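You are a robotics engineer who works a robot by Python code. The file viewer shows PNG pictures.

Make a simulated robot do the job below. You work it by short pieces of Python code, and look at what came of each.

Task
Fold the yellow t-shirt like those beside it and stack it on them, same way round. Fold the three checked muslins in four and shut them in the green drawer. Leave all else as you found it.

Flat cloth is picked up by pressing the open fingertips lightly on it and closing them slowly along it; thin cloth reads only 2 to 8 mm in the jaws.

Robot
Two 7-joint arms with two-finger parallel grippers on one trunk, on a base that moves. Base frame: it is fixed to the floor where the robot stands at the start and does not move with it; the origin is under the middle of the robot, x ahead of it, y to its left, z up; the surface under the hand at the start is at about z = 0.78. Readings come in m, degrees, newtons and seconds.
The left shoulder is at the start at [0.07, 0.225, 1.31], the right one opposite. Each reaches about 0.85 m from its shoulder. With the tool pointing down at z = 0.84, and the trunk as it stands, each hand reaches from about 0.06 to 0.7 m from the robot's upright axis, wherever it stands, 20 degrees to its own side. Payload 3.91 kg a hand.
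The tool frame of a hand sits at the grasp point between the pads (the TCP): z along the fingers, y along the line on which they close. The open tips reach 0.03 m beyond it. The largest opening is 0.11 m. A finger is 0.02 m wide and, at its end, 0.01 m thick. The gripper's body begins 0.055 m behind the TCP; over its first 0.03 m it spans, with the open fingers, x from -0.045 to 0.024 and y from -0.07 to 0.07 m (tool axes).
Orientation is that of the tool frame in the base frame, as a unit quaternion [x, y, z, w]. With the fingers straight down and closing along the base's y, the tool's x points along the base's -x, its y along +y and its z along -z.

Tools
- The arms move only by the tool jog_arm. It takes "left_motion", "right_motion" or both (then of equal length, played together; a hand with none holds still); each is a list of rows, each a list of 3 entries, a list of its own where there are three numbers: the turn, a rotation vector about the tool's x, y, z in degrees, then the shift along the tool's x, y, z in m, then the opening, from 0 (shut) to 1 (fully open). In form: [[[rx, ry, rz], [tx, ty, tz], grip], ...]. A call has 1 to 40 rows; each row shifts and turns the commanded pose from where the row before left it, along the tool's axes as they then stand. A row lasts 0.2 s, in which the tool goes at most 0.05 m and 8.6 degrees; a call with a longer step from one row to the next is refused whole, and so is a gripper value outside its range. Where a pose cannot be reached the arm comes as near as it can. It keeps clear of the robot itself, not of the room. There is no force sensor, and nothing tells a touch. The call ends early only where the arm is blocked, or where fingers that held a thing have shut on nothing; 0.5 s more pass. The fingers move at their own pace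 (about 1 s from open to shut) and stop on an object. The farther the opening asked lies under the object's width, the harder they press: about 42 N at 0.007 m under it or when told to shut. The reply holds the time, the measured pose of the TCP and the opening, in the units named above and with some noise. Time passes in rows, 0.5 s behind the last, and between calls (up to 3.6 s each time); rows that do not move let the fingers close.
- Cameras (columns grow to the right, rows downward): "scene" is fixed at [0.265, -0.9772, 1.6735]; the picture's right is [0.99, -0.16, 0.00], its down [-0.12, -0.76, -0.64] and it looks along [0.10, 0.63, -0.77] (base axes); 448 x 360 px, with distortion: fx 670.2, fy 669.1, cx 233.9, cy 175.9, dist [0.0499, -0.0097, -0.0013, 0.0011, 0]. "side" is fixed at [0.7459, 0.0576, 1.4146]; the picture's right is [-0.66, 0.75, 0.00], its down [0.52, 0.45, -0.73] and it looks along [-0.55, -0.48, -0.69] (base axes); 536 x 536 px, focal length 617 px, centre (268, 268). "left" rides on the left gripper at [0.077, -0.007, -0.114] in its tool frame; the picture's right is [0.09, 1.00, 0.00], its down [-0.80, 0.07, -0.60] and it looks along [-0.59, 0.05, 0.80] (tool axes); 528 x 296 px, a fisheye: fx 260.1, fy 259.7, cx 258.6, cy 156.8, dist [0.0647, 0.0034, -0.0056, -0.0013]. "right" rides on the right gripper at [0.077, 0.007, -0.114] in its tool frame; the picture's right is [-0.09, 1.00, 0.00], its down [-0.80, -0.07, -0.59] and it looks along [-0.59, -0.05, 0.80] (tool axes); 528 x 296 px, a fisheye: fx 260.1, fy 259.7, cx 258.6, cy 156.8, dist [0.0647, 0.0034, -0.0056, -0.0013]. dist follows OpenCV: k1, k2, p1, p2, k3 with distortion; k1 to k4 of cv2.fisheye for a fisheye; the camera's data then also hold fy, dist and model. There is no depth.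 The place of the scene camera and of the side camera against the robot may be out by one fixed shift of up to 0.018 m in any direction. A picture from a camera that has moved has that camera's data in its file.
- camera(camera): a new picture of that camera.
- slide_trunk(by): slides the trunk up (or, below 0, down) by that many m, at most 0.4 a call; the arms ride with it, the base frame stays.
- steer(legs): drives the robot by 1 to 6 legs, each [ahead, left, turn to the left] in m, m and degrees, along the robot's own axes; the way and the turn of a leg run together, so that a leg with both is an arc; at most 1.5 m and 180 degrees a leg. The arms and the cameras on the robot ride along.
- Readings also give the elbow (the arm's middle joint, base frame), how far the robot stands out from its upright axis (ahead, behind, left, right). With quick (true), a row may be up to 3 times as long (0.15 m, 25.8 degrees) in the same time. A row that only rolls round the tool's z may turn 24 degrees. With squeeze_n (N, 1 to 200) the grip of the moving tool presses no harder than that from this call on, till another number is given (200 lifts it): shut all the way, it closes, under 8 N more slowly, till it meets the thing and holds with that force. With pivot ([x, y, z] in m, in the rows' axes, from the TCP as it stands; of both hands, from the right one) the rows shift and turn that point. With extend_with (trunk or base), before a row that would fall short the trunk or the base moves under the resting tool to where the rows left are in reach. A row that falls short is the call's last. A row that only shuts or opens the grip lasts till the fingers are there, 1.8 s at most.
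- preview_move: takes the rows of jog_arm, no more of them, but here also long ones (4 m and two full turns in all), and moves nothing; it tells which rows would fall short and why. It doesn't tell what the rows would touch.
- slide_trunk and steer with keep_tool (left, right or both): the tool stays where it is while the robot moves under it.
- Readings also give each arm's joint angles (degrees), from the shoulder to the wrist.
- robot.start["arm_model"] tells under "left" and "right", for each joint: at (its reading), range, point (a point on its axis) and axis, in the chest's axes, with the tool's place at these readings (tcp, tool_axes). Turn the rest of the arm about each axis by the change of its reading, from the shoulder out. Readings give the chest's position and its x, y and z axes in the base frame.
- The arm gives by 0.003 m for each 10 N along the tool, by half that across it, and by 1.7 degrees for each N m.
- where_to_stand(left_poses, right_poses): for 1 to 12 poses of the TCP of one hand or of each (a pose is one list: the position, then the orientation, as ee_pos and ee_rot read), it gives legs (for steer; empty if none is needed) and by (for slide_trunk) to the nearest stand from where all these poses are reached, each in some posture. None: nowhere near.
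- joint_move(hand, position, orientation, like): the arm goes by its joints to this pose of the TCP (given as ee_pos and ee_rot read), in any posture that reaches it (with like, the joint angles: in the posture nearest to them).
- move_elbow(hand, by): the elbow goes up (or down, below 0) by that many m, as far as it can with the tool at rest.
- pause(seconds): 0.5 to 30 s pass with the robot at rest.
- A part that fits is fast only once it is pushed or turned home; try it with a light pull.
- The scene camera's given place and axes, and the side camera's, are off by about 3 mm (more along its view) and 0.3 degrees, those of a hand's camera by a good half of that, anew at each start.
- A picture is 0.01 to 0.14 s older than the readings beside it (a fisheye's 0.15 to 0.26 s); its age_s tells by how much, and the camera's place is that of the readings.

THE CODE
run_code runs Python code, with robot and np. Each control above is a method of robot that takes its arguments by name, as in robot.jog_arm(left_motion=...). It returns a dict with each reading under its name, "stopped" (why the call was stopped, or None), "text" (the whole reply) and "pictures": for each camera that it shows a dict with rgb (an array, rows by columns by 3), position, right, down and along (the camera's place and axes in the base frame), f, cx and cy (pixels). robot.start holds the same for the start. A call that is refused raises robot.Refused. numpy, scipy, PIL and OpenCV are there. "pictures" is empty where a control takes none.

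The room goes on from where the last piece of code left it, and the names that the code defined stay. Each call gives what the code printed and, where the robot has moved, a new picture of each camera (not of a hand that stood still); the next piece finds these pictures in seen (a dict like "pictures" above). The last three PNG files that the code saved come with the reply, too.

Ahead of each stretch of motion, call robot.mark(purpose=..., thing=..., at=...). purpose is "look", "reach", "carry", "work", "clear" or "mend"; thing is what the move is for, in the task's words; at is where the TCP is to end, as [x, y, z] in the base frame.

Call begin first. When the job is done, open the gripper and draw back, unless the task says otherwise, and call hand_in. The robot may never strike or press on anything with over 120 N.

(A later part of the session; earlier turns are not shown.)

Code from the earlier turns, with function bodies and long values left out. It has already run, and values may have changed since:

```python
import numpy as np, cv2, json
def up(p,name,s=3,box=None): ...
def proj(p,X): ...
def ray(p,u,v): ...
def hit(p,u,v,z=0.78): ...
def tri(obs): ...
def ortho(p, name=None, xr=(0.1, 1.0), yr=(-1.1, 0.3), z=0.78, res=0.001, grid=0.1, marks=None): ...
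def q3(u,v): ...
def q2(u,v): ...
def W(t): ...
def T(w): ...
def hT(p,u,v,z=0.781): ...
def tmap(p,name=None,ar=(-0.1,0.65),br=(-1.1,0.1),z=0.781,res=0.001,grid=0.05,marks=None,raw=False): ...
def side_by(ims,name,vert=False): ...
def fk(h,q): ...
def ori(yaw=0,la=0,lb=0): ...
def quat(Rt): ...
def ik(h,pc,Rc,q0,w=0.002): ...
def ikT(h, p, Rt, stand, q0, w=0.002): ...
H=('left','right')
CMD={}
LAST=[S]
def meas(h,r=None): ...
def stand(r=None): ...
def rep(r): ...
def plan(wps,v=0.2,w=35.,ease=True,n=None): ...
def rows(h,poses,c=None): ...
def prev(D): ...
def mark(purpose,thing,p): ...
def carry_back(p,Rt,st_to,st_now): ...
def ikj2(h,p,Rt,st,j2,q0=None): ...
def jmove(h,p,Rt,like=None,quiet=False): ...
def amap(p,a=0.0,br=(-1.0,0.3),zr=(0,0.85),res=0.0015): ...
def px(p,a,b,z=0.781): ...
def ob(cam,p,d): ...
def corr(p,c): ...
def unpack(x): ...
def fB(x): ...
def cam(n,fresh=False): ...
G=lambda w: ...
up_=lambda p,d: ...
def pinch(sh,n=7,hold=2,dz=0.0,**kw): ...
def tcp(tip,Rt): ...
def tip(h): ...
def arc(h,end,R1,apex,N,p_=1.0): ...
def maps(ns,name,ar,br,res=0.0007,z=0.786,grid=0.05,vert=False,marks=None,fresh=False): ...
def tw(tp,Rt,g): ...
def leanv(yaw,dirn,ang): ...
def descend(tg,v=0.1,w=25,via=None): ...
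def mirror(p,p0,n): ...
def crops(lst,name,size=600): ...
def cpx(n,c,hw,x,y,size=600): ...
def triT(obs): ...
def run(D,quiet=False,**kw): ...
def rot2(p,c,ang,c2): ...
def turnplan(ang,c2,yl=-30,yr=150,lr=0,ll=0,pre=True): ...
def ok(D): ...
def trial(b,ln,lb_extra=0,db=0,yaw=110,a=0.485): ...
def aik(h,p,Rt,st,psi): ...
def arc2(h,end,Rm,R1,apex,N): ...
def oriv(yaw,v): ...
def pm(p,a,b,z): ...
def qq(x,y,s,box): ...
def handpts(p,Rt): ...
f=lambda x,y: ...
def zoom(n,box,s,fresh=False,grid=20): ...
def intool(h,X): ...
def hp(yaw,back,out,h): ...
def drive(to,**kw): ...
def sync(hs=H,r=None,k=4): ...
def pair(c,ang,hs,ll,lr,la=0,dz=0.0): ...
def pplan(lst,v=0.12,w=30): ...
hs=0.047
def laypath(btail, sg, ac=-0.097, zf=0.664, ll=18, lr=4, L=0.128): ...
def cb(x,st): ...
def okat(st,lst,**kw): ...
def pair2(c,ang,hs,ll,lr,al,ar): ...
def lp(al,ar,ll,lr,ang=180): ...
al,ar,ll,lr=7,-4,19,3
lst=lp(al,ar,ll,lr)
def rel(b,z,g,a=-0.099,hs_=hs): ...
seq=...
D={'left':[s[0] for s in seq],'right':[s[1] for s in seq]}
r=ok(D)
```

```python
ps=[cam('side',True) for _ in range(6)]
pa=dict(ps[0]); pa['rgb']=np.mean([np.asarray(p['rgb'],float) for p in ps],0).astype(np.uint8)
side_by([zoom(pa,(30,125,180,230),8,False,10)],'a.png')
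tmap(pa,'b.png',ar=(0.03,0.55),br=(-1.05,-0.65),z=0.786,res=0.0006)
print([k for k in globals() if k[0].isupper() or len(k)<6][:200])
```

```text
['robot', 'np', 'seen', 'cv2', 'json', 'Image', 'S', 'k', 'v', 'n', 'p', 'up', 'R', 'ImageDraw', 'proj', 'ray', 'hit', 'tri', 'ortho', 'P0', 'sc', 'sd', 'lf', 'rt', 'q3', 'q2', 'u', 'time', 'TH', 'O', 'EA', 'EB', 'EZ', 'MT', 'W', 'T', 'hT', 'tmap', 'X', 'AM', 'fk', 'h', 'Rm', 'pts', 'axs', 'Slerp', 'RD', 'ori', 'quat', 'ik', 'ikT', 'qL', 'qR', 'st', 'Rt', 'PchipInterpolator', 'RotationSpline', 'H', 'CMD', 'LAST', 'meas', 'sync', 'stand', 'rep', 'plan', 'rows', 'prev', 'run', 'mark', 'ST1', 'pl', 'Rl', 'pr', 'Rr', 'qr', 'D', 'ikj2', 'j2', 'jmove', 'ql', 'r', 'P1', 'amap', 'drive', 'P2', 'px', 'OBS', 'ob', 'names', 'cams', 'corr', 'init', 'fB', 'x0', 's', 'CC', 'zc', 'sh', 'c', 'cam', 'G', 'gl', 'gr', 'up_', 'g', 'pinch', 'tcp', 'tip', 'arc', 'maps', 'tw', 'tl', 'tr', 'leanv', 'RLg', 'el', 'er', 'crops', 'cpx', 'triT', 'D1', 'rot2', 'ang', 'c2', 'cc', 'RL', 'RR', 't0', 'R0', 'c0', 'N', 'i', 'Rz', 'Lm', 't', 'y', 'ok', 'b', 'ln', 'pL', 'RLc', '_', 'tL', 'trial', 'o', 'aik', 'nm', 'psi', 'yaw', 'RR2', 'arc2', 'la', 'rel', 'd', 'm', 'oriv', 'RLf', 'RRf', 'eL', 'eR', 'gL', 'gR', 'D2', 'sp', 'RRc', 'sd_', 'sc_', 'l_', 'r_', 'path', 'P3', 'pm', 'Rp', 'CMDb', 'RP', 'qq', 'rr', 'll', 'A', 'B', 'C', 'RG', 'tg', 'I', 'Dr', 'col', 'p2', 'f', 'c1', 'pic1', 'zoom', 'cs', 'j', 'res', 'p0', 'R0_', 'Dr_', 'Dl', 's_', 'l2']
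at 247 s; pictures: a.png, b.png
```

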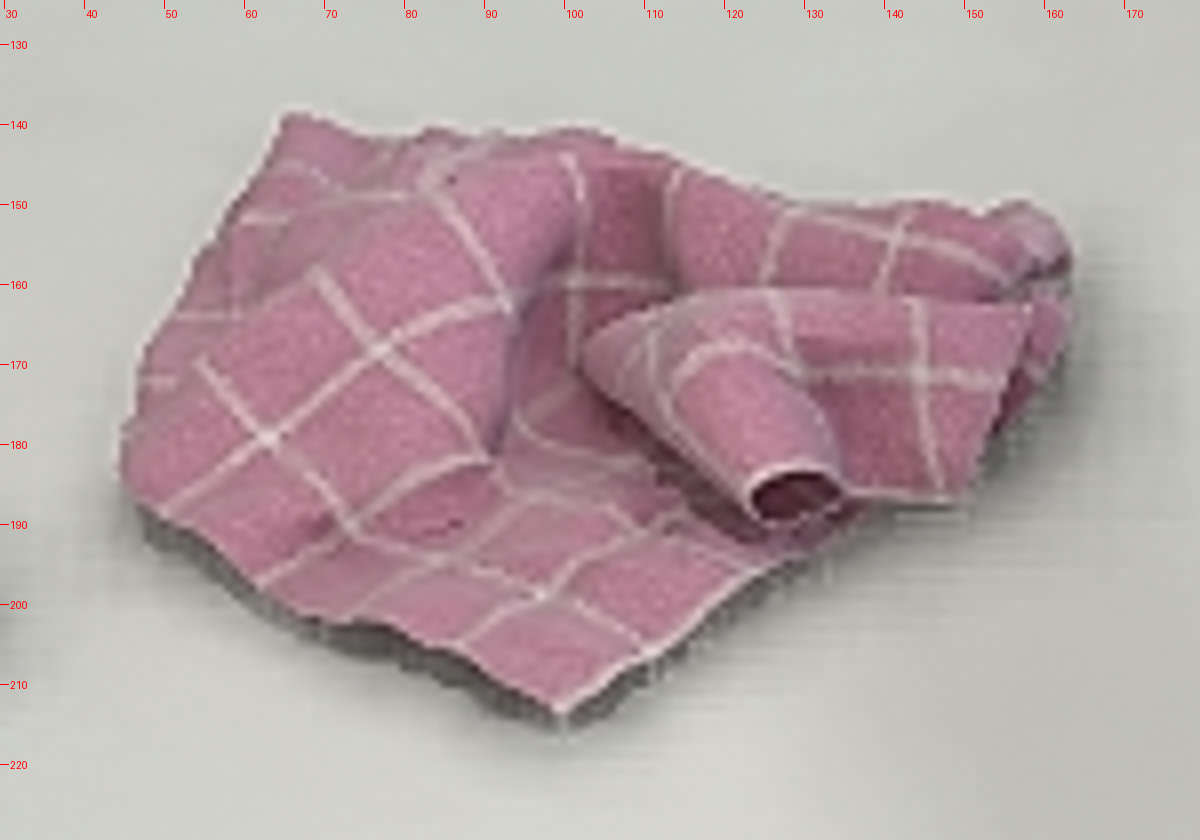

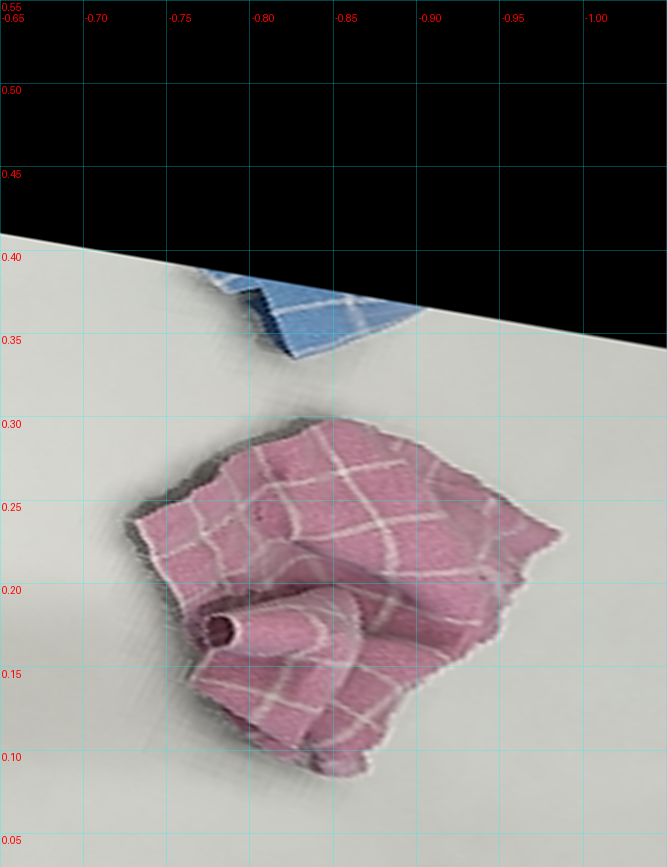

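```python
st=[-0.272,-0.472,0]
s0=stand()
def fw(h):
    p,Rt=carry_back(CMD[h][0],CMD[h][1],s0,st); return p,Rt
print([ (fw(h)[0]+0.03*fw(h)[1][:,2]).round(3) for h in H])
pA=np.array([0.235,-0.748,0.78]); pB=np.array([0.225,-0.965,0.78])
def dirv(hd): return np.array([np.cos(np.radians(hd)),np.sin(np.radians(hd))])
for lnL in(20,28,35):
  for lnR in(0,10):
    RA=oriv(-63,lnL*dirv(120)); RB=oriv(63,lnR*dirv(180))
    RmL=oriv(-30,22*dirv(150)); RmR=oriv(120,8*dirv(200))
    lst=[(tw([0.16,-0.64,0.87],RmL,G(.025)),tw([0.22,-0.78,0.89],RmR,G(.025))),(tw(up_(pA,0.08),RA,G(.03)),tw(up_(pB,0.08),RB,G(.03))),(tw(pA,RA,G(.03)),tw(pB,RB,G(.03)))]
    r=okat(st,lst,v=0.2,w=40); print(lnL,lnR,r[0],'' if r[0] else r[1])
```

```text
[array([ 0.104, -0.588,  0.835]), array([ 0.198, -0.588,  0.835])]
20 0 False left hand would fall short: row 14, 15, 17, 18, 19, 20 (row 14: the arm would meet the robot's body; short by 0.021 m and 4.0 degrees; no clear posture reaches the last pose from here; it does with the base 0.0 m ahead and -0.2 to
20 10 False left hand would fall short: row 14, 15, 17, 18, 19, 20 (row 14: the arm would meet the robot's body; short by 0.022 m and 4.0 degrees; no clear posture reaches the last pose from here; it does with the base 0.0 m ahead and -0.2 to
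28 0 False left hand would fall short: row 15, 18, 19, 20 (row 15: the arm would meet the robot's body; short by 0.016 m and 4.0 degrees; no clear posture reaches the last pose from here; it does with the base 0.2 m ahead and 0.0 to the left
28 10 False left hand would fall short: row 15, 18, 19, 20 (row 15: the arm would meet the robot's body; short by 0.018 m and 4.0 degrees; no clear posture reaches the last pose from here; it does with the base 0.2 m ahead and 0.0 to the left
35 0 False left hand would fall short: row 19, 20 (row 19: the arm would meet the robot's body; short by 0.031 m and 0.0 degrees; the last pose is in reach with the trunk moved by -0.45 m; with extend_with the robot looks for a place from wh
35 10 False left hand would fall short: row 19, 20 (row 19: the arm would meet the robot's body; short by 0.031 m and 0.0 degrees; the last pose is in reach with the trunk moved by -0.45 m; with extend_with the robot looks for a place from wh
at 247 s; pictures: scene, side
```

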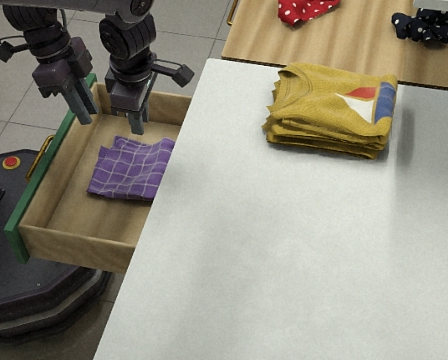

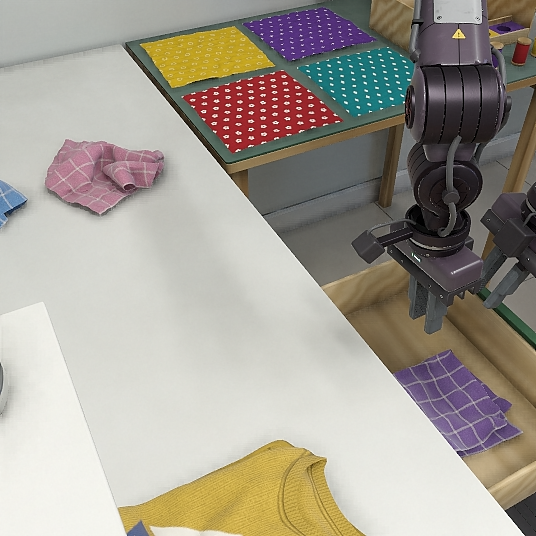

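```python
for hd in(-15,-22,-30):
  st=[-0.275,-0.475,hd]
  print(hd,[ (fw(h)[0]+0.03*fw(h)[1][:,2]).round(3) for h in H])
  for lnL,lnR in((12,10),(22,10),(22,20)):
    RA=oriv(-63,lnL*dirv(120)); RB=oriv(63,lnR*dirv(205))
    RmL=oriv(-45,20*dirv(140)); RmR=oriv(110,10*dirv(200))
    lst=[(tw([0.13,-0.73,0.88],RmL,G(.025)),tw([0.18,-0.86,0.89],RmR,G(.025))),(tw(up_(pA,0.08),RA,G(.03)),tw(up_(pB,0.08),RB,G(.03))),(tw(pA,RA,G(.03)),tw(pB,RB,G(.03))),(tw(up_(pA,0.25),RA,0),tw(up_(pB,0.25),RB,0))]
    r=okat(st,lst,v=0.2,w=40); print('  ',lnL,lnR,r[0],'' if r[0] else r[1][:160])
```

```text
-15 [array([ 0.058, -0.685,  0.835]), array([ 0.149, -0.709,  0.835])]
   12 10 False left hand would fall short: row 24, 25 (row 24: the arm would meet the robot's body; short by 0.01 m and 0.0 degrees; the last pose is in reach with the trunk m
   22 10 True 
   22 20 True 
-22 [array([ 0.03 , -0.724,  0.835]), array([ 0.117, -0.758,  0.835])]
   12 10 True 
   22 10 True 
   22 20 True 
-30 [array([-0.008, -0.764,  0.835]), array([ 0.074, -0.81 ,  0.835])]
   12 10 False right hand would fall short: row 22, 23 (row 22: joint 3 at its end (1 is at the shoulder); short by 0.01 m and 0.0 degrees; another posture of the arm reaches 
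   22 10 False right hand would fall short: row 22, 23 (row 22: joint 3 at its end (1 is at the shoulder); short by 0.01 m and 0.0 degrees; another posture of the arm reaches 
   22 20 True
at 247 s; pictures: scene, side
```

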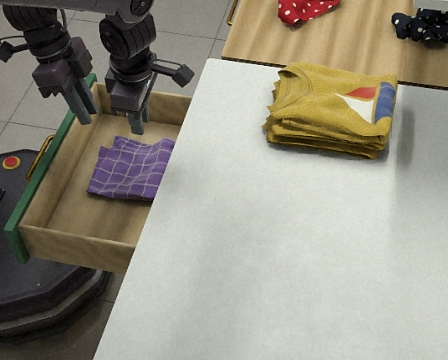

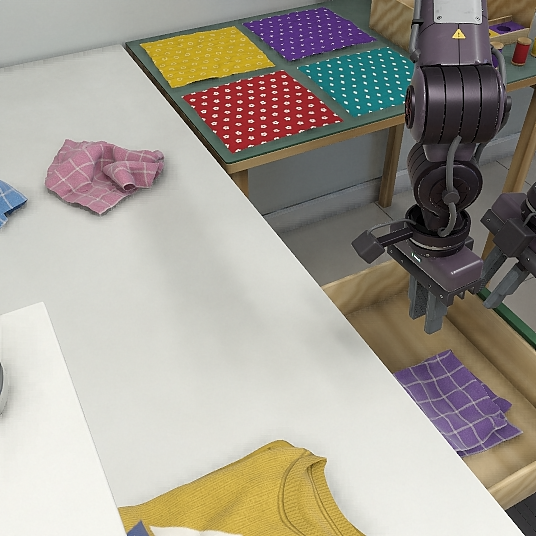

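```python
cd=cam('side',True); cs=cam('scene',True)
o_=T(cd['position'])
for u,v in((466,205),(466,240),(484,130)):
    d=hT(cd,u,v,0.5)-o_
    for a_ in(-0.338,-0.36): print(u,v,(o_+d*(a_-o_[0])/d[0]).round(3))
print(hT(cs,30,178,0.70),hT(cs,50,137,0.70),LAST[0]['stands out'])
```

```text
466 205 [-0.338 -0.497  0.76 ]
466 205 [-0.36  -0.516  0.739]
466 240 [-0.338 -0.476  0.696]
466 240 [-0.36  -0.494  0.673]
484 130 [-0.338 -0.502  0.905]
484 130 [-0.36  -0.521  0.888]
[-0.2692 -0.3198  0.7   ] [-0.274  -0.2112  0.7   ] [0.58, 0.26, 0.3, 0.43]
at 247 s; pictures: none, as the robot has not moved
```

```python
mark('reach','pink muslin',up_(pA,0.03))
drive([-0.28,-0.475,-20]); sync()
RA=oriv(-63,18*dirv(120)); RB=oriv(63,16*dirv(215))
RmL=oriv(-45,20*dirv(140)); RmR=oriv(110,10*dirv(200))
lst=[(tw([0.13,-0.725,0.875],RmL,G(.025)),tw([0.18,-0.86,0.885],RmR,G(.025))),(tw(up_(pA,0.065)+[0,0.005,0],RA,G(.034)),tw(up_(pB,0.065),RB,G(.034)))]
D=pplan(lst,v=0.2,w=42); r=ok(D); print(r,len(D['left']))
if r[0]: run(D)
maps(['left','right','side'],'a.png',(0.05,0.40),(-1.05,-0.66),res=0.0007,z=0.784,fresh=True)
side_by([zoom('left',(100,0,420,200),3,True,20),zoom('right',(100,0,420,200),3,True,20)],'b.png')
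```

```text
left T [ 0.0209 -0.7107  0.8631] err mm [-6.2 -1.2 -0. ] rot 0.3 w 0.0196 q [16, 5, -63, 96, -20, -83, 85] elb [-0.05 -0.31  1.02]
right T [ 0.1175 -0.7517  0.8646] err mm [-6.9 -1.6 -0.3] rot 0.4 w 0.0197 q [86, 27, -118, 88, -58, 2, -30] elb [-0.08 -0.92  1.27]
t 249.9 stand [np.float64(-0.2784), np.float64(-0.4788), np.float64(-19.9), 1.3055]
(True, 'every row is in reach') 14
left T [ 0.23   -0.7353  0.8737] err mm [-0.4 -0.3  0.2] rot 0.0 w 0.0336 q [35, -5, -33, 61, -48, -68, 38] elb [ 0.02 -0.39  1.07]
right T [ 0.2182 -0.9699  0.8746] err mm [-0.1 -0.2  0.8] rot 0.2 w 0.0347 q [76, 33, -100, 46, -56, 14, 23] elb [-0.11 -0.94  1.24]
t 254.1 stand [np.float64(-0.2783), np.float64(-0.4789), np.float64(-19.9), 1.3053]
at 254 s; pictures: scene, right, left, side, a.png, b.png
```

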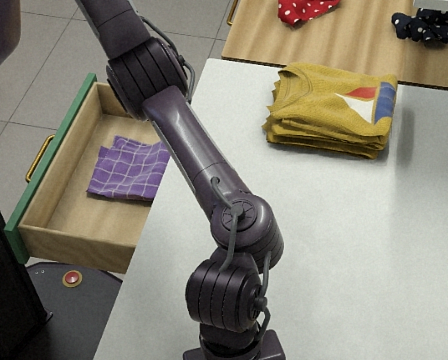

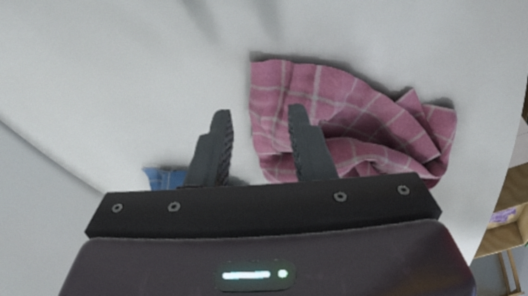

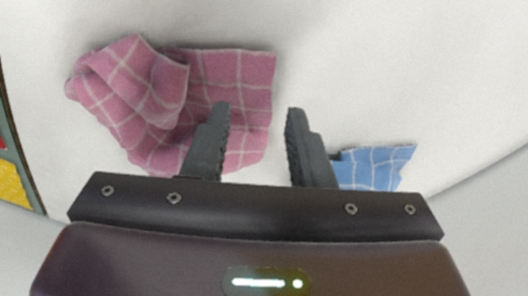

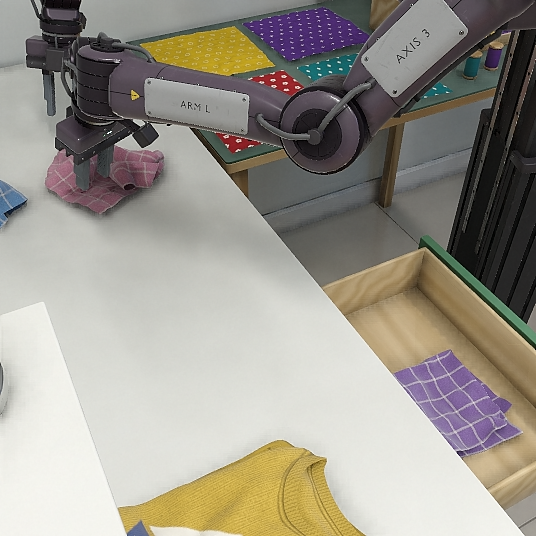

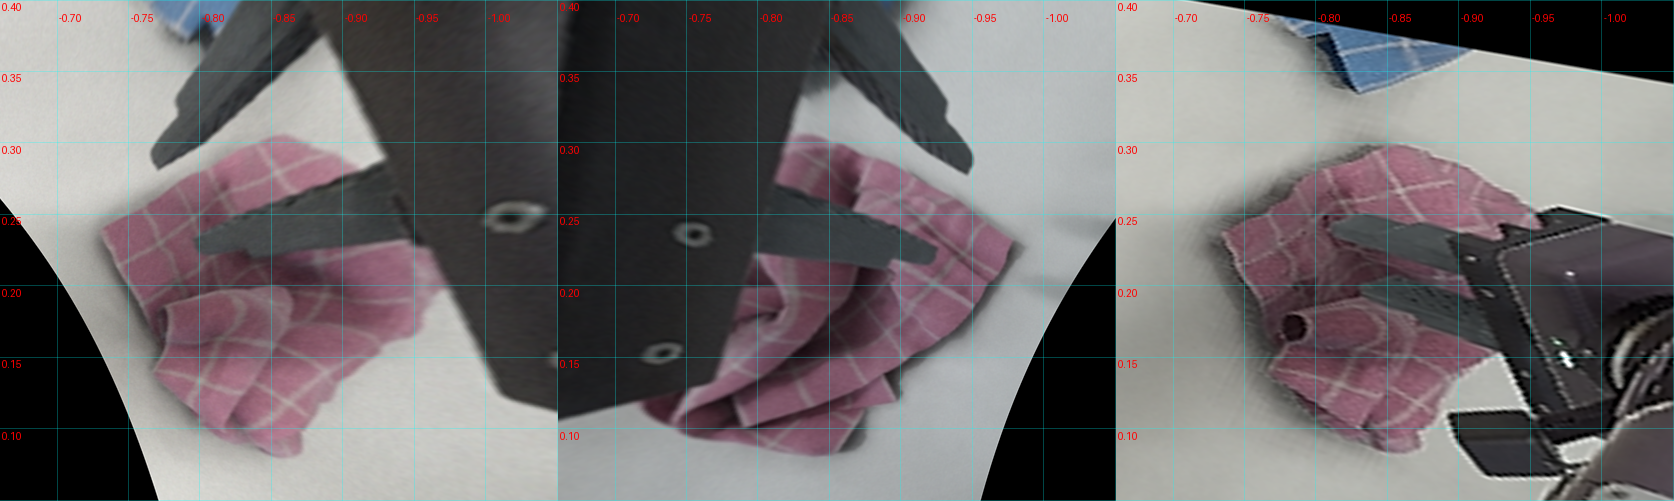

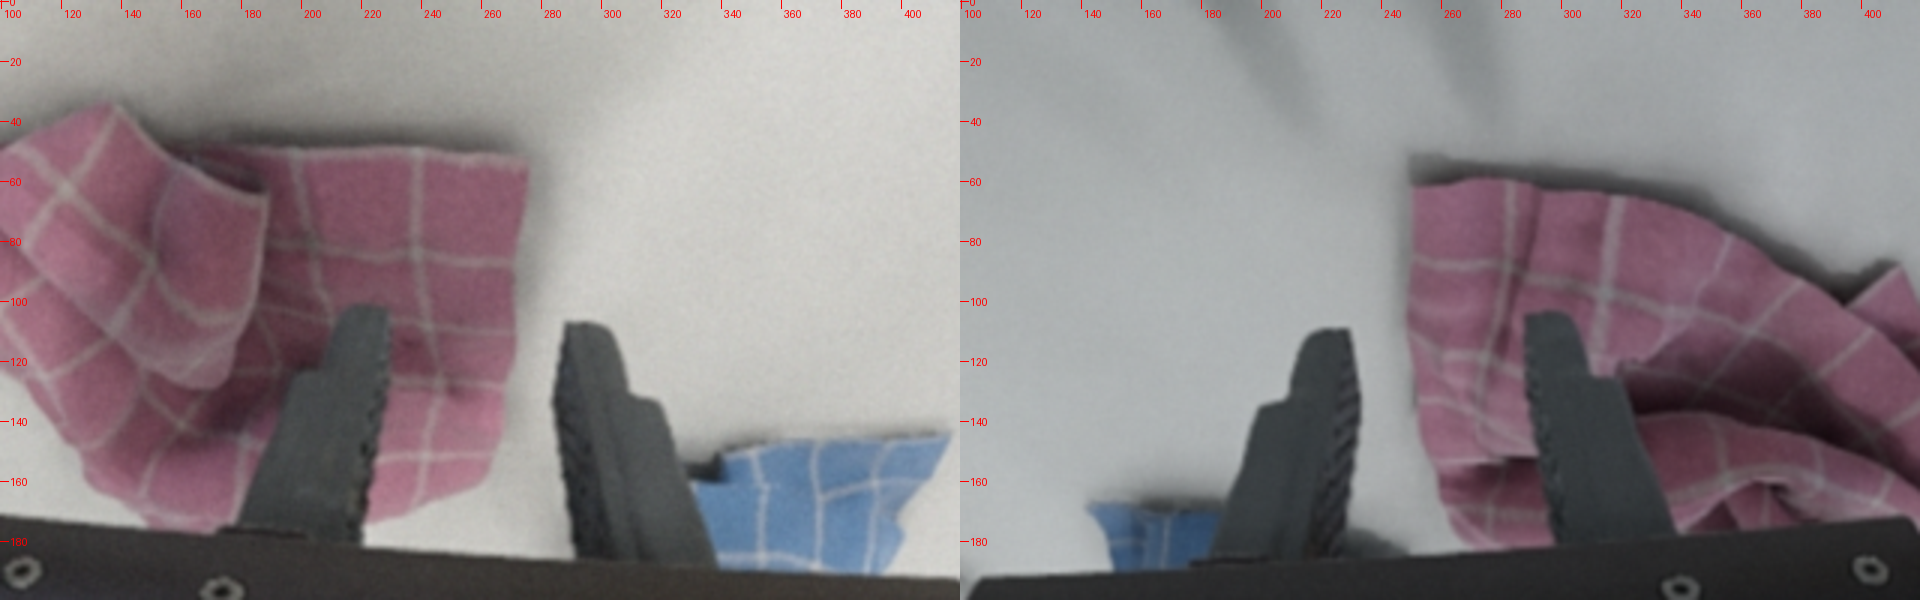

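```python
cl,cr=cam('left',True),cam('right',True)
print('A',triT([(cl,275.5,51.5),(pa,99.5,213.2)]))
print('A edge1',triT([(cl,270.5,87.5),(pa,87,205)]),'A side1',triT([(cl,238,49),(pa,110.5,206)]),'x',triT([(cl,238.5,85),(pa,97.3,198.8)]))
print('B',triT([(cr,250,61),(pa,65,139)]))
for z in(0.781,0.786,0.79): print(z,hT(cr,250,61,z),hT(cr,250,88,z),hT(cr,250,115,z),hT(cr,283,60,z),hT(cr,319,65,z))
```

```text
A (array([ 0.2374, -0.7271,  0.7889]), array([0.0011, 0.0011]))
A edge1 (array([ 0.2509, -0.7545,  0.7925]), array([0.0001, 0.0001])) A side1 (array([ 0.2144, -0.7427,  0.7848]), array([0.0016, 0.0016])) x (array([ 0.2299, -0.7705,  0.7871]), array([0.0002, 0.0002]))
B (array([ 0.2309, -0.981 ,  0.7883]), array([0.001, 0.001]))
0.781 [ 0.2331 -0.9778  0.781 ] [ 0.2483 -0.9552  0.781 ] [ 0.2663 -0.9286  0.781 ] [ 0.2094 -0.9659  0.781 ] [ 0.186  -0.9487  0.781 ]
0.786 [ 0.2309 -0.9799  0.786 ] [ 0.2457 -0.9579  0.786 ] [ 0.2632 -0.932   0.786 ] [ 0.2079 -0.9683  0.786 ] [ 0.1851 -0.9516  0.786 ]
0.79 [ 0.2292 -0.9816  0.79  ] [ 0.2437 -0.9601  0.79  ] [ 0.2607 -0.9348  0.79  ] [ 0.2066 -0.9702  0.79  ] [ 0.1843 -0.9539  0.79  ]
at 254 s; pictures: none, as the robot has not moved
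```

```python
cA=np.array([0.2374,-0.7271]); eA=dirv(-64); nA=dirv(206)
cB=np.array([0.2302,-0.9808]); eB=dirv(57); nB=dirv(147)
lnA,lnB=16,10
RA=oriv(-64,-lnA*eA); RB=oriv(57,-lnB*eB)
zA=0.7813+0.01*np.sin(np.radians(lnA))-0.0017; zB=0.7813+0.01*np.sin(np.radians(lnB))-0.0017
tA=np.r_[cA+0.018*eA+0.007*nA,zA]; tB=np.r_[cB+0.017*eB+0.007*nB,zB]
D=descend({'left':(tA,RA,G(0.03)),'right':(tB,RB,G(0.03))},v=0.1)
print(tA,tB,ok(D))
# the lift that follows
for ll_,lr_,la_ in((30,30,-15),(40,30,-10),(45,40,-20)):
    lst=[(tw(tA,RA,0),tw(tB,RB,0)),pair([0.21,-0.85,0.90],86,0.108,(ll_+16)/2,(lr_+10)/2,la_/2),pair([0.17,-0.76,1.10],78,0.118,ll_,lr_,la_)]
    print(ll_,lr_,la_,ok(pplan(lst,v=0.18)))
```

```text
[ 0.23899912 -0.74634689  0.78235637] [ 0.23358817 -0.96273013  0.78133648] (True, 'every row is in reach')
30 30 -15 (True, 'every row is in reach')
40 30 -10 (True, 'every row is in reach')
45 40 -20 (True, 'every row is in reach')
at 254 s; pictures: scene, side
```

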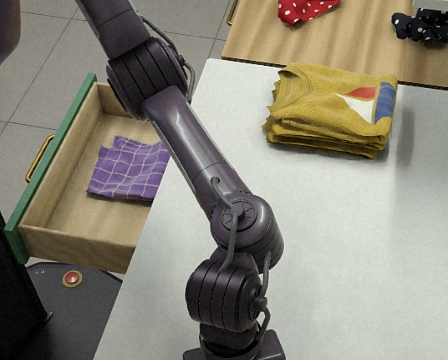

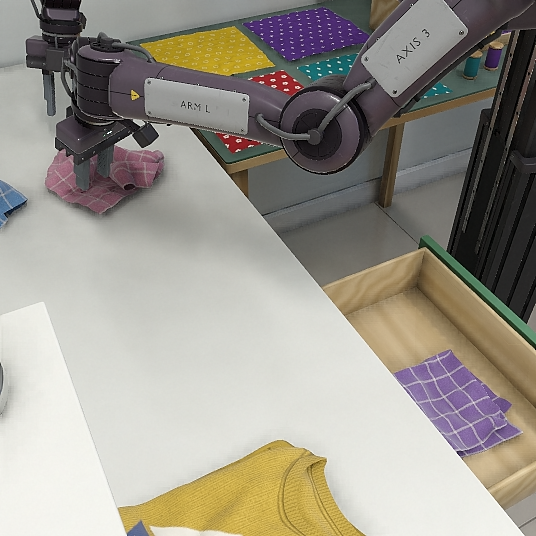

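```python
run(D)
a1=[zoom('left',(180,40,340,160),4,True,20),zoom('right',(180,40,340,160),4,True,20)]
pinch({'left':0.009*nA,'right':0.009*nB},n=6)
a2=[zoom('left',(180,40,340,160),4,True,20),zoom('right',(180,40,340,160),4,True,20)]
side_by(a1,'a.png'); side_by(a2,'b.png')
```

```text
left T [ 0.2348 -0.7392  0.8125] err mm [-0.5 -0.2  1.3] rot 0.3 w 0.0305 q [39, -7, -38, 45, -39, -57, 31] elb [ 0.03 -0.4   1.09]
right T [ 0.2331 -0.9672  0.8129] err mm [ 2.3 -0.1  2. ] rot 0.2 w 0.0316 q [69, 8, -146, 10, -32, 52, 56] elb [-0.05 -0.84  1.18]
t 255.9 stand [np.float64(-0.2784), np.float64(-0.4788), np.float64(-19.9), 1.3057]
left T [ 0.2275 -0.7425  0.8126] err mm [0.3 0.4 1.4] rot 0.3 w 0.0021 q [38, -8, -39, 46, -38, -58, 31] elb [ 0.03 -0.4   1.08]
right T [ 0.2264 -0.963   0.813 ] err mm [ 3.2 -0.8  2.1] rot 0.3 w 0.0015 q [73, 12, -141, 20, -35, 46, 53] elb [-0.05 -0.86  1.2 ]
t 257.6 stand [np.float64(-0.2783), np.float64(-0.4789), np.float64(-19.9), 1.3059]
at 258 s; pictures: scene, right, left, side, a.png, b.png
```

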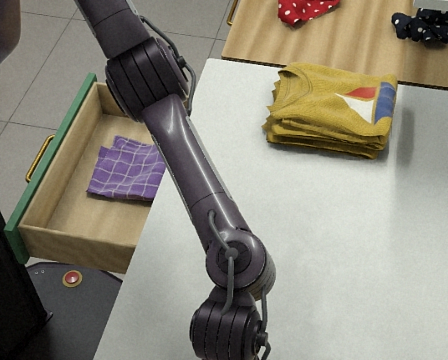

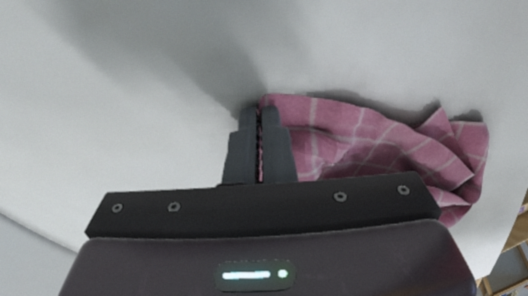

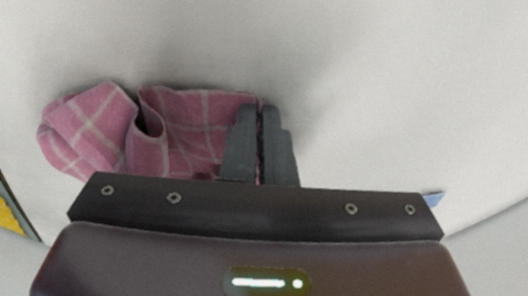

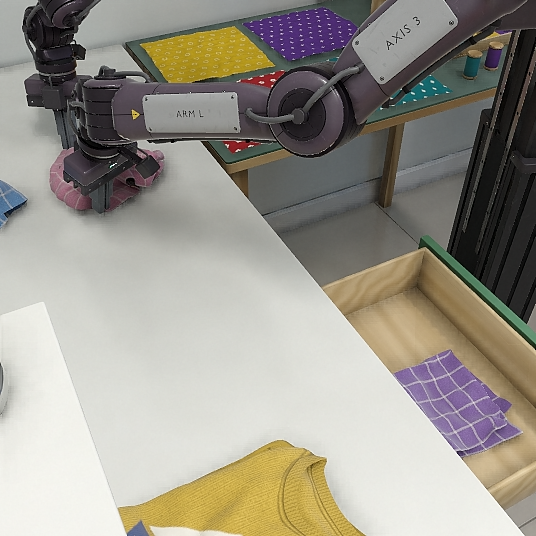

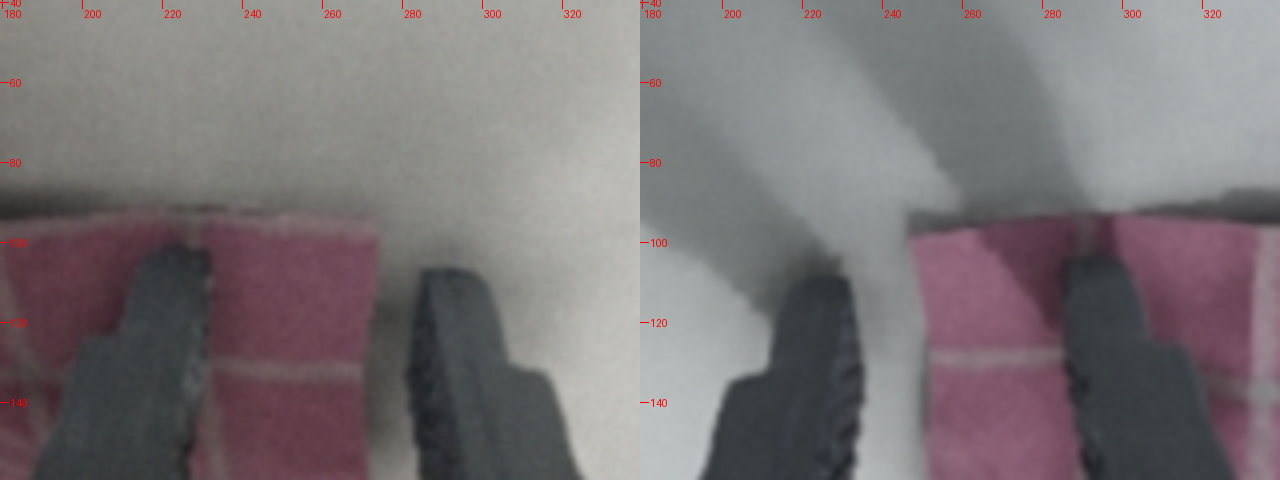

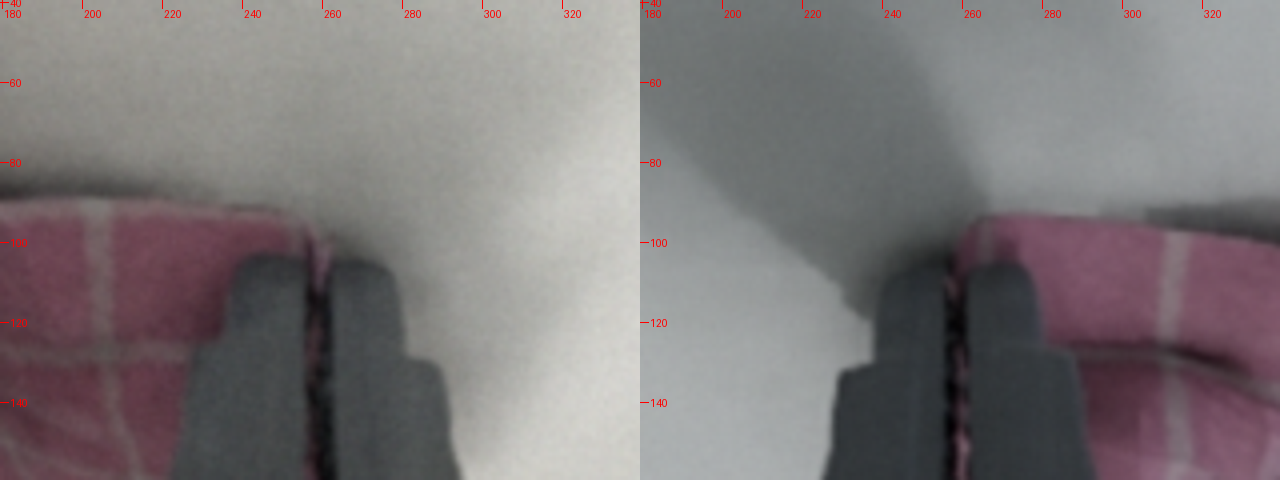

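```python
lst=[(tw(tip('left')+[-0.004,0.001,0.03],RA,0),tw(tip('right')+[-0.008,0.002,0.03],RB,0)),pair([0.195,-0.825,0.92],83,0.11,24,20,-6),pair([0.125,-0.70,1.10],70,0.117,36,32,-10)]
D=pplan(lst,v=0.17); r=ok(D); print(r,len(D['left']))
if r[0]:
    mark('carry','pink muslin',[0.17,-0.55,1.12]); run(D)
    if LAST[0]['left_gripper_width']>0.0005 and LAST[0]['right_gripper_width']>0.0005:
        drive([stand()[0],stand()[1],0]); sync(); print(tip('left'),tip('right'))
side_by([zoom('scene',(100,60,448,360),2,True,20),zoom('side',(0,0,400,400),2,True,20)],'a.png')
```

```text
(True, 'every row is in reach') 16
left T [ 0.1665 -0.5712  1.1242] err mm [0.1 0.7 0.4] rot 0.3 w 0.002 q [65, 50, -53, 118, -76, 1, 63] elb [ 0.12 -0.15  1.23]
right T [ 0.0746 -0.823   1.1259] err mm [-0.3  0.1  0.9] rot 0.2 w 0.0015 q [113, 74, -107, 120, -60, 22, 52] elb [-0.3  -1.01  1.34]
t 261.4 stand [np.float64(-0.2783), np.float64(-0.4789), np.float64(-19.9), 1.3046]
left T [ 0.1709 -0.4113  1.1242] err mm [ 0.3 -3.1  0.4] rot 0.3 w 0.002 q [65, 50, -53, 118, -76, 1, 63] elb [-0.02 -0.03  1.23]
right T [ 0.1722 -0.6792  1.126 ] err mm [ 1.2 -3.7  1. ] rot 0.1 w 0.0015 q [113, 74, -107, 120, -60, 22, 52] elb [-0.12 -0.99  1.34]
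t 263.2 stand [np.float64(-0.279), np.float64(-0.4737), np.float64(0.2), 1.3046]
[ 0.17576206 -0.42877052  1.10031604] [ 0.17718686 -0.66337506  1.10102717]
at 264 s; pictures: scene, right, left, side, a.png
```

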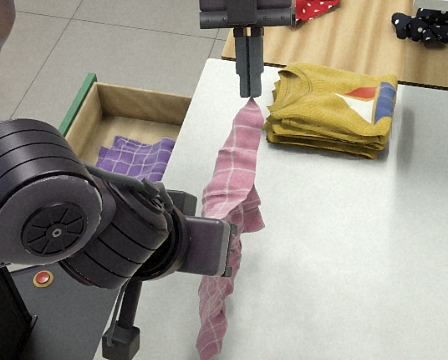

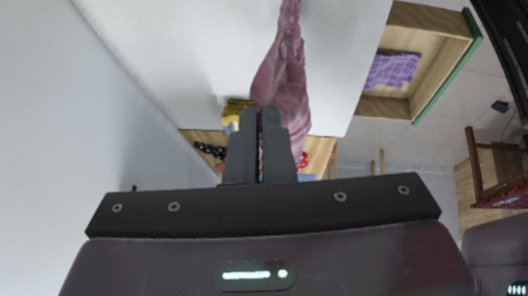

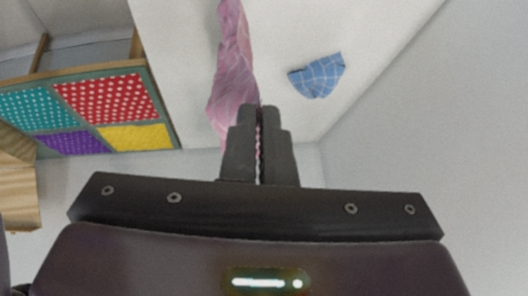

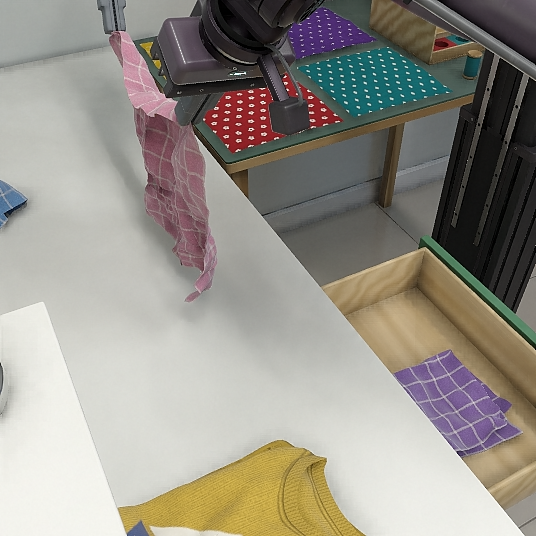

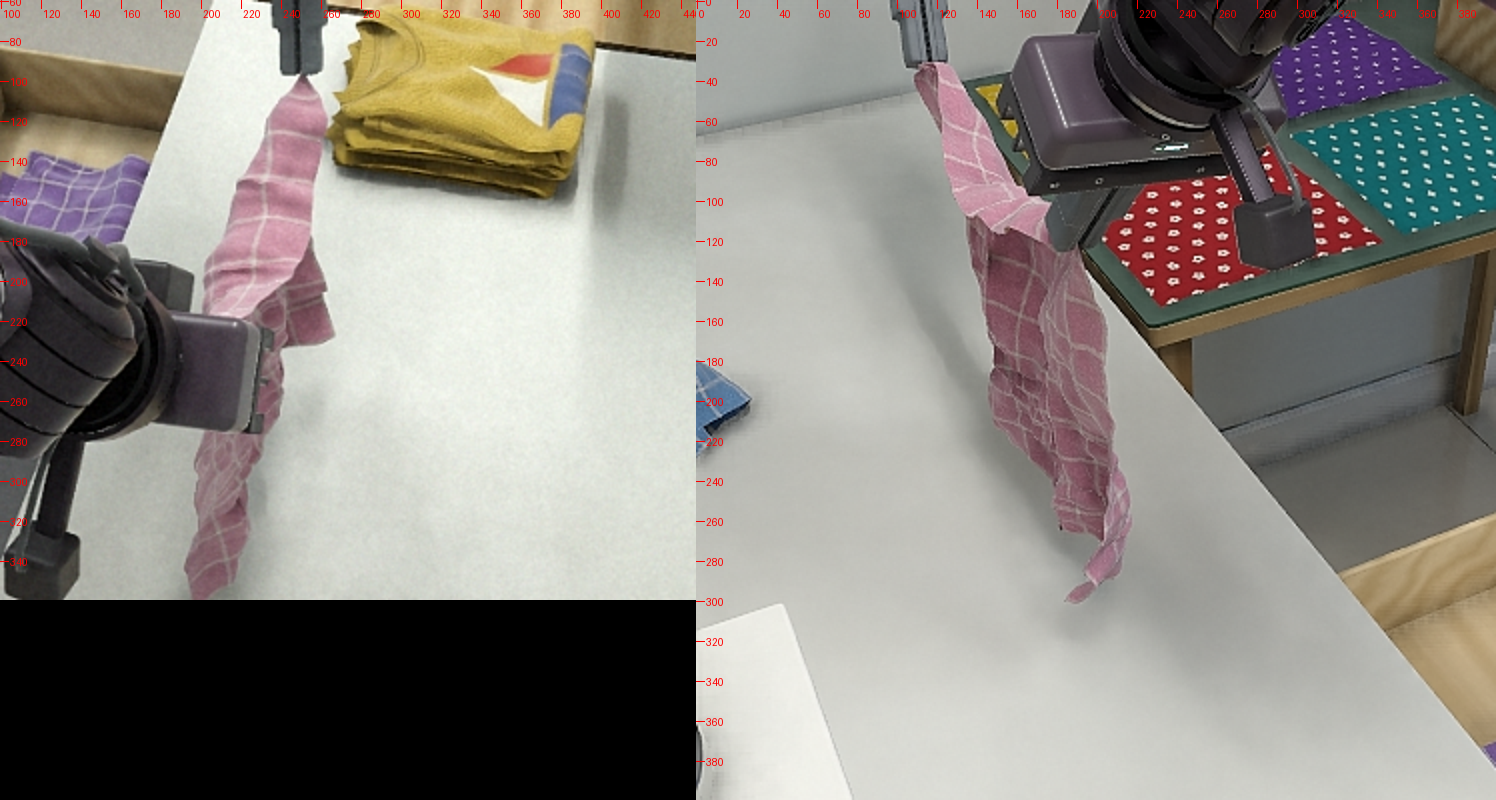

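```python
cs,cd,cl,cr=[cam(n,True) for n in('scene','side','left','right')]
side_by([zoom(cs,(180,85,290,360),4,False,20),zoom(cd,(95,20,235,310),4,False,20)],'a.png')
print(triT([(cs,266,228),(cd,185,300)]))
```

```text
(array([ 0.2023, -0.4359,  0.8378]), array([0.0018, 0.0018]))
at 266 s; pictures: a.png
```

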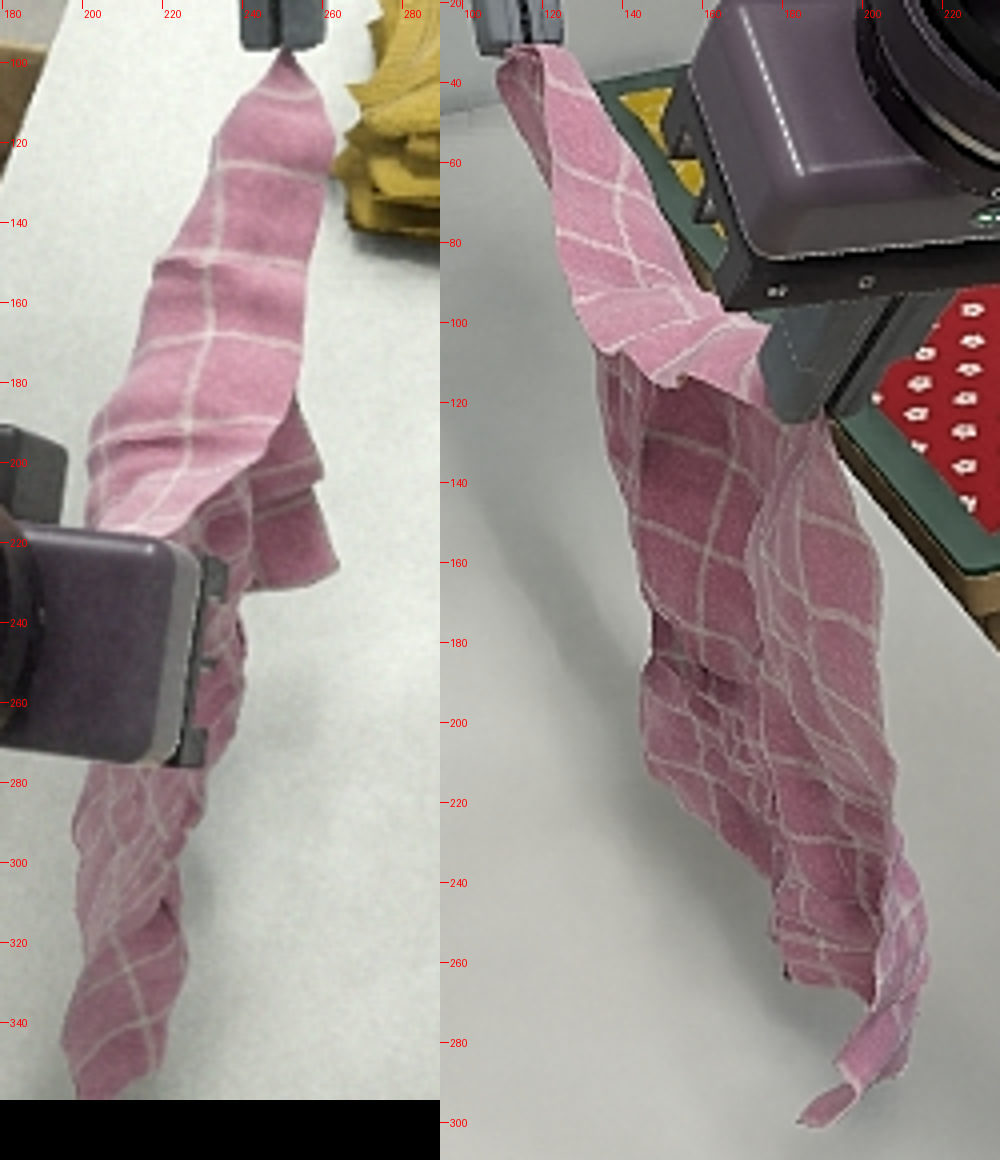

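```python
bc=-0.505; hsP=0.1225
lst=[pair([0.125,-0.52,1.075],90,0.121,33,30,-10),pair([0.118,bc,1.05],90,hsP,31,28,-8),pair([0.14,bc,1.032],90,hsP,30,26,-6),pair([0.20,bc,0.99],90,hsP,26,22,-3),pair([0.27,bc,0.92],90,hsP,22,17,0),pair([0.335,bc,0.85],90,hsP,18,13,0)]
D=pplan(lst,v=0.14); r=ok(D); print(r,len(D['left']))
if r[0]:
    mark('work','pink muslin',[0.335,bc,0.88]); run(D)
    maps(['scene','side','left','right'],'a.png',(0.04,0.42),(-0.70,-0.31),res=0.0009,z=0.784,fresh=True)
```

```text
(True, 'every row is in reach') 17
left T [ 0.3362 -0.3734  0.8777] err mm [ 1.2 -0.1 -0.8] rot 0.2 w 0.002 q [72, 14, -89, 38, -67, 8, 23] elb [ 0.07 -0.2   1.21]
right T [ 0.3357 -0.6346  0.878 ] err mm [ 0.7 -0.4 -1.2] rot 0.2 w 0.0015 q [85, 19, -121, 52, -51, 25, 42] elb [ 0.08 -0.78  1.27]
t 270.2 stand [np.float64(-0.279), np.float64(-0.4736), np.float64(0.2), 1.3036]
at 270 s; pictures: scene, right, left, side, a.png
```

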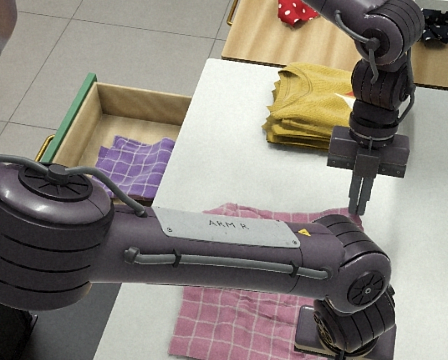

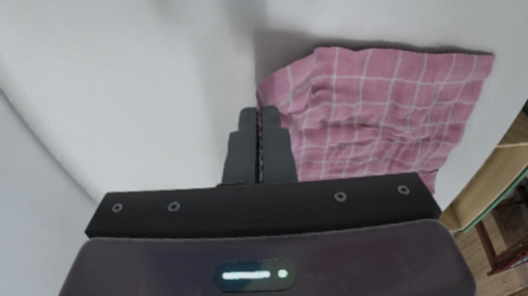

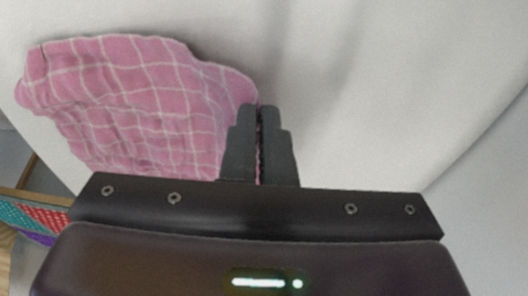

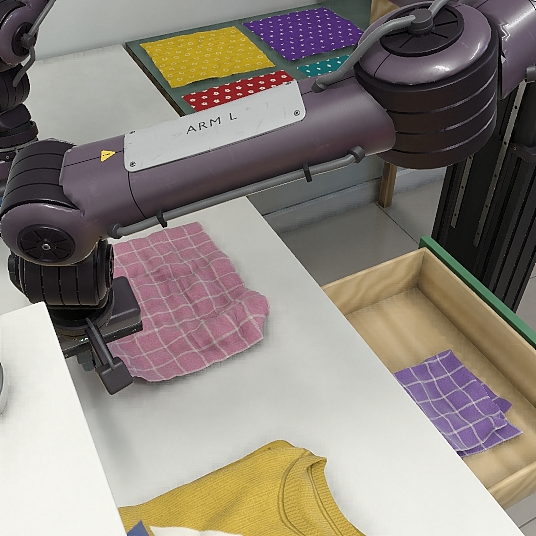

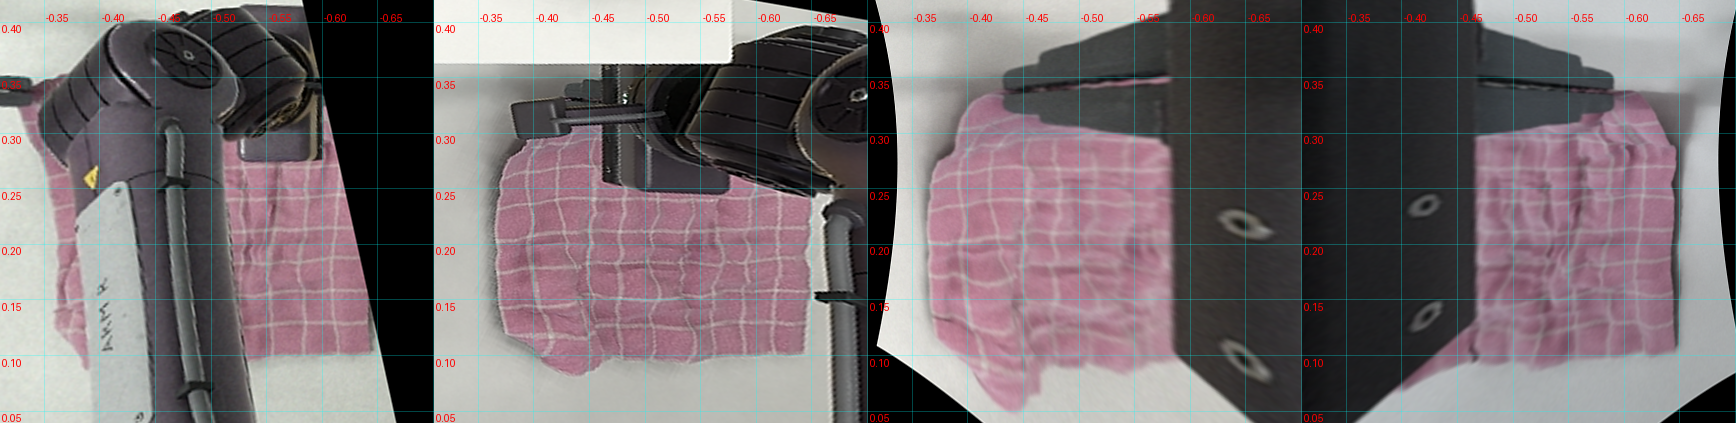

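```python
cs,cd,cl,cr=[cam(n,True) for n in('scene','side','left','right')]
side_by([zoom(cd,(190,270,290,370),7,False,10),zoom(cl,(0,20,110,140),6,False,10),zoom(cs,(185,190,265,230),6,False,10)],'a.png')
```

```text
at 270 s; pictures: a.png
```

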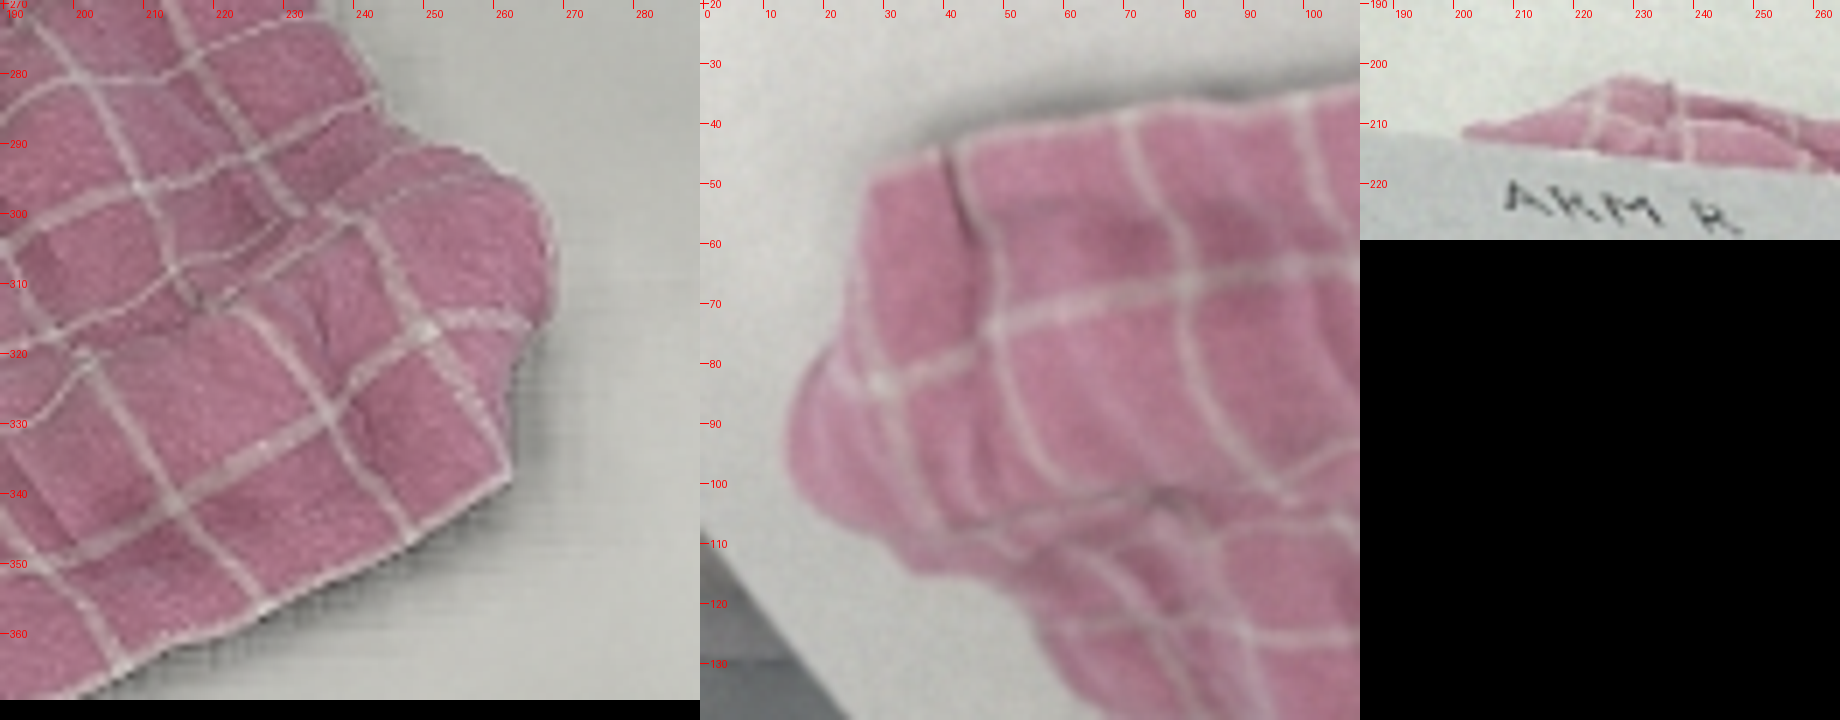

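```python
lst=[pair([0.37,bc,0.835],90,hsP,17,12,-11),pair([0.412,bc,0.83],90,hsP,16,11,-24)]
D=pplan(lst,v=0.09,w=22); r=ok(D); print(r,len(D['left']))
if r[0]:
    run(D)
    maps(['scene','side','left','right'],'a.png',(0.08,0.46),(-0.70,-0.31),res=0.0009,z=0.784,fresh=True)
    side_by([zoom('side',(120,260,290,400),5,True,20),zoom('left',(0,20,170,160),5,True,20)],'b.png')
```

```text
(True, 'every row is in reach') 7
left T [ 0.4004 -0.375   0.8554] err mm [ 0.4 -0.5 -0.9] rot 0.3 w 0.002 q [66, 19, -89, 48, -41, -8, 22] elb [ 0.05 -0.17  1.19]
right T [ 0.4005 -0.6338  0.8557] err mm [ 0.6 -0.8 -1.2] rot 0.3 w 0.0015 q [80, 21, -121, 55, -31, 3, 43] elb [ 0.07 -0.79  1.25]
t 273.0 stand [np.float64(-0.279), np.float64(-0.4736), np.float64(0.2), 1.3055]
at 273 s; pictures: scene, right, left, side, a.png, b.png
```

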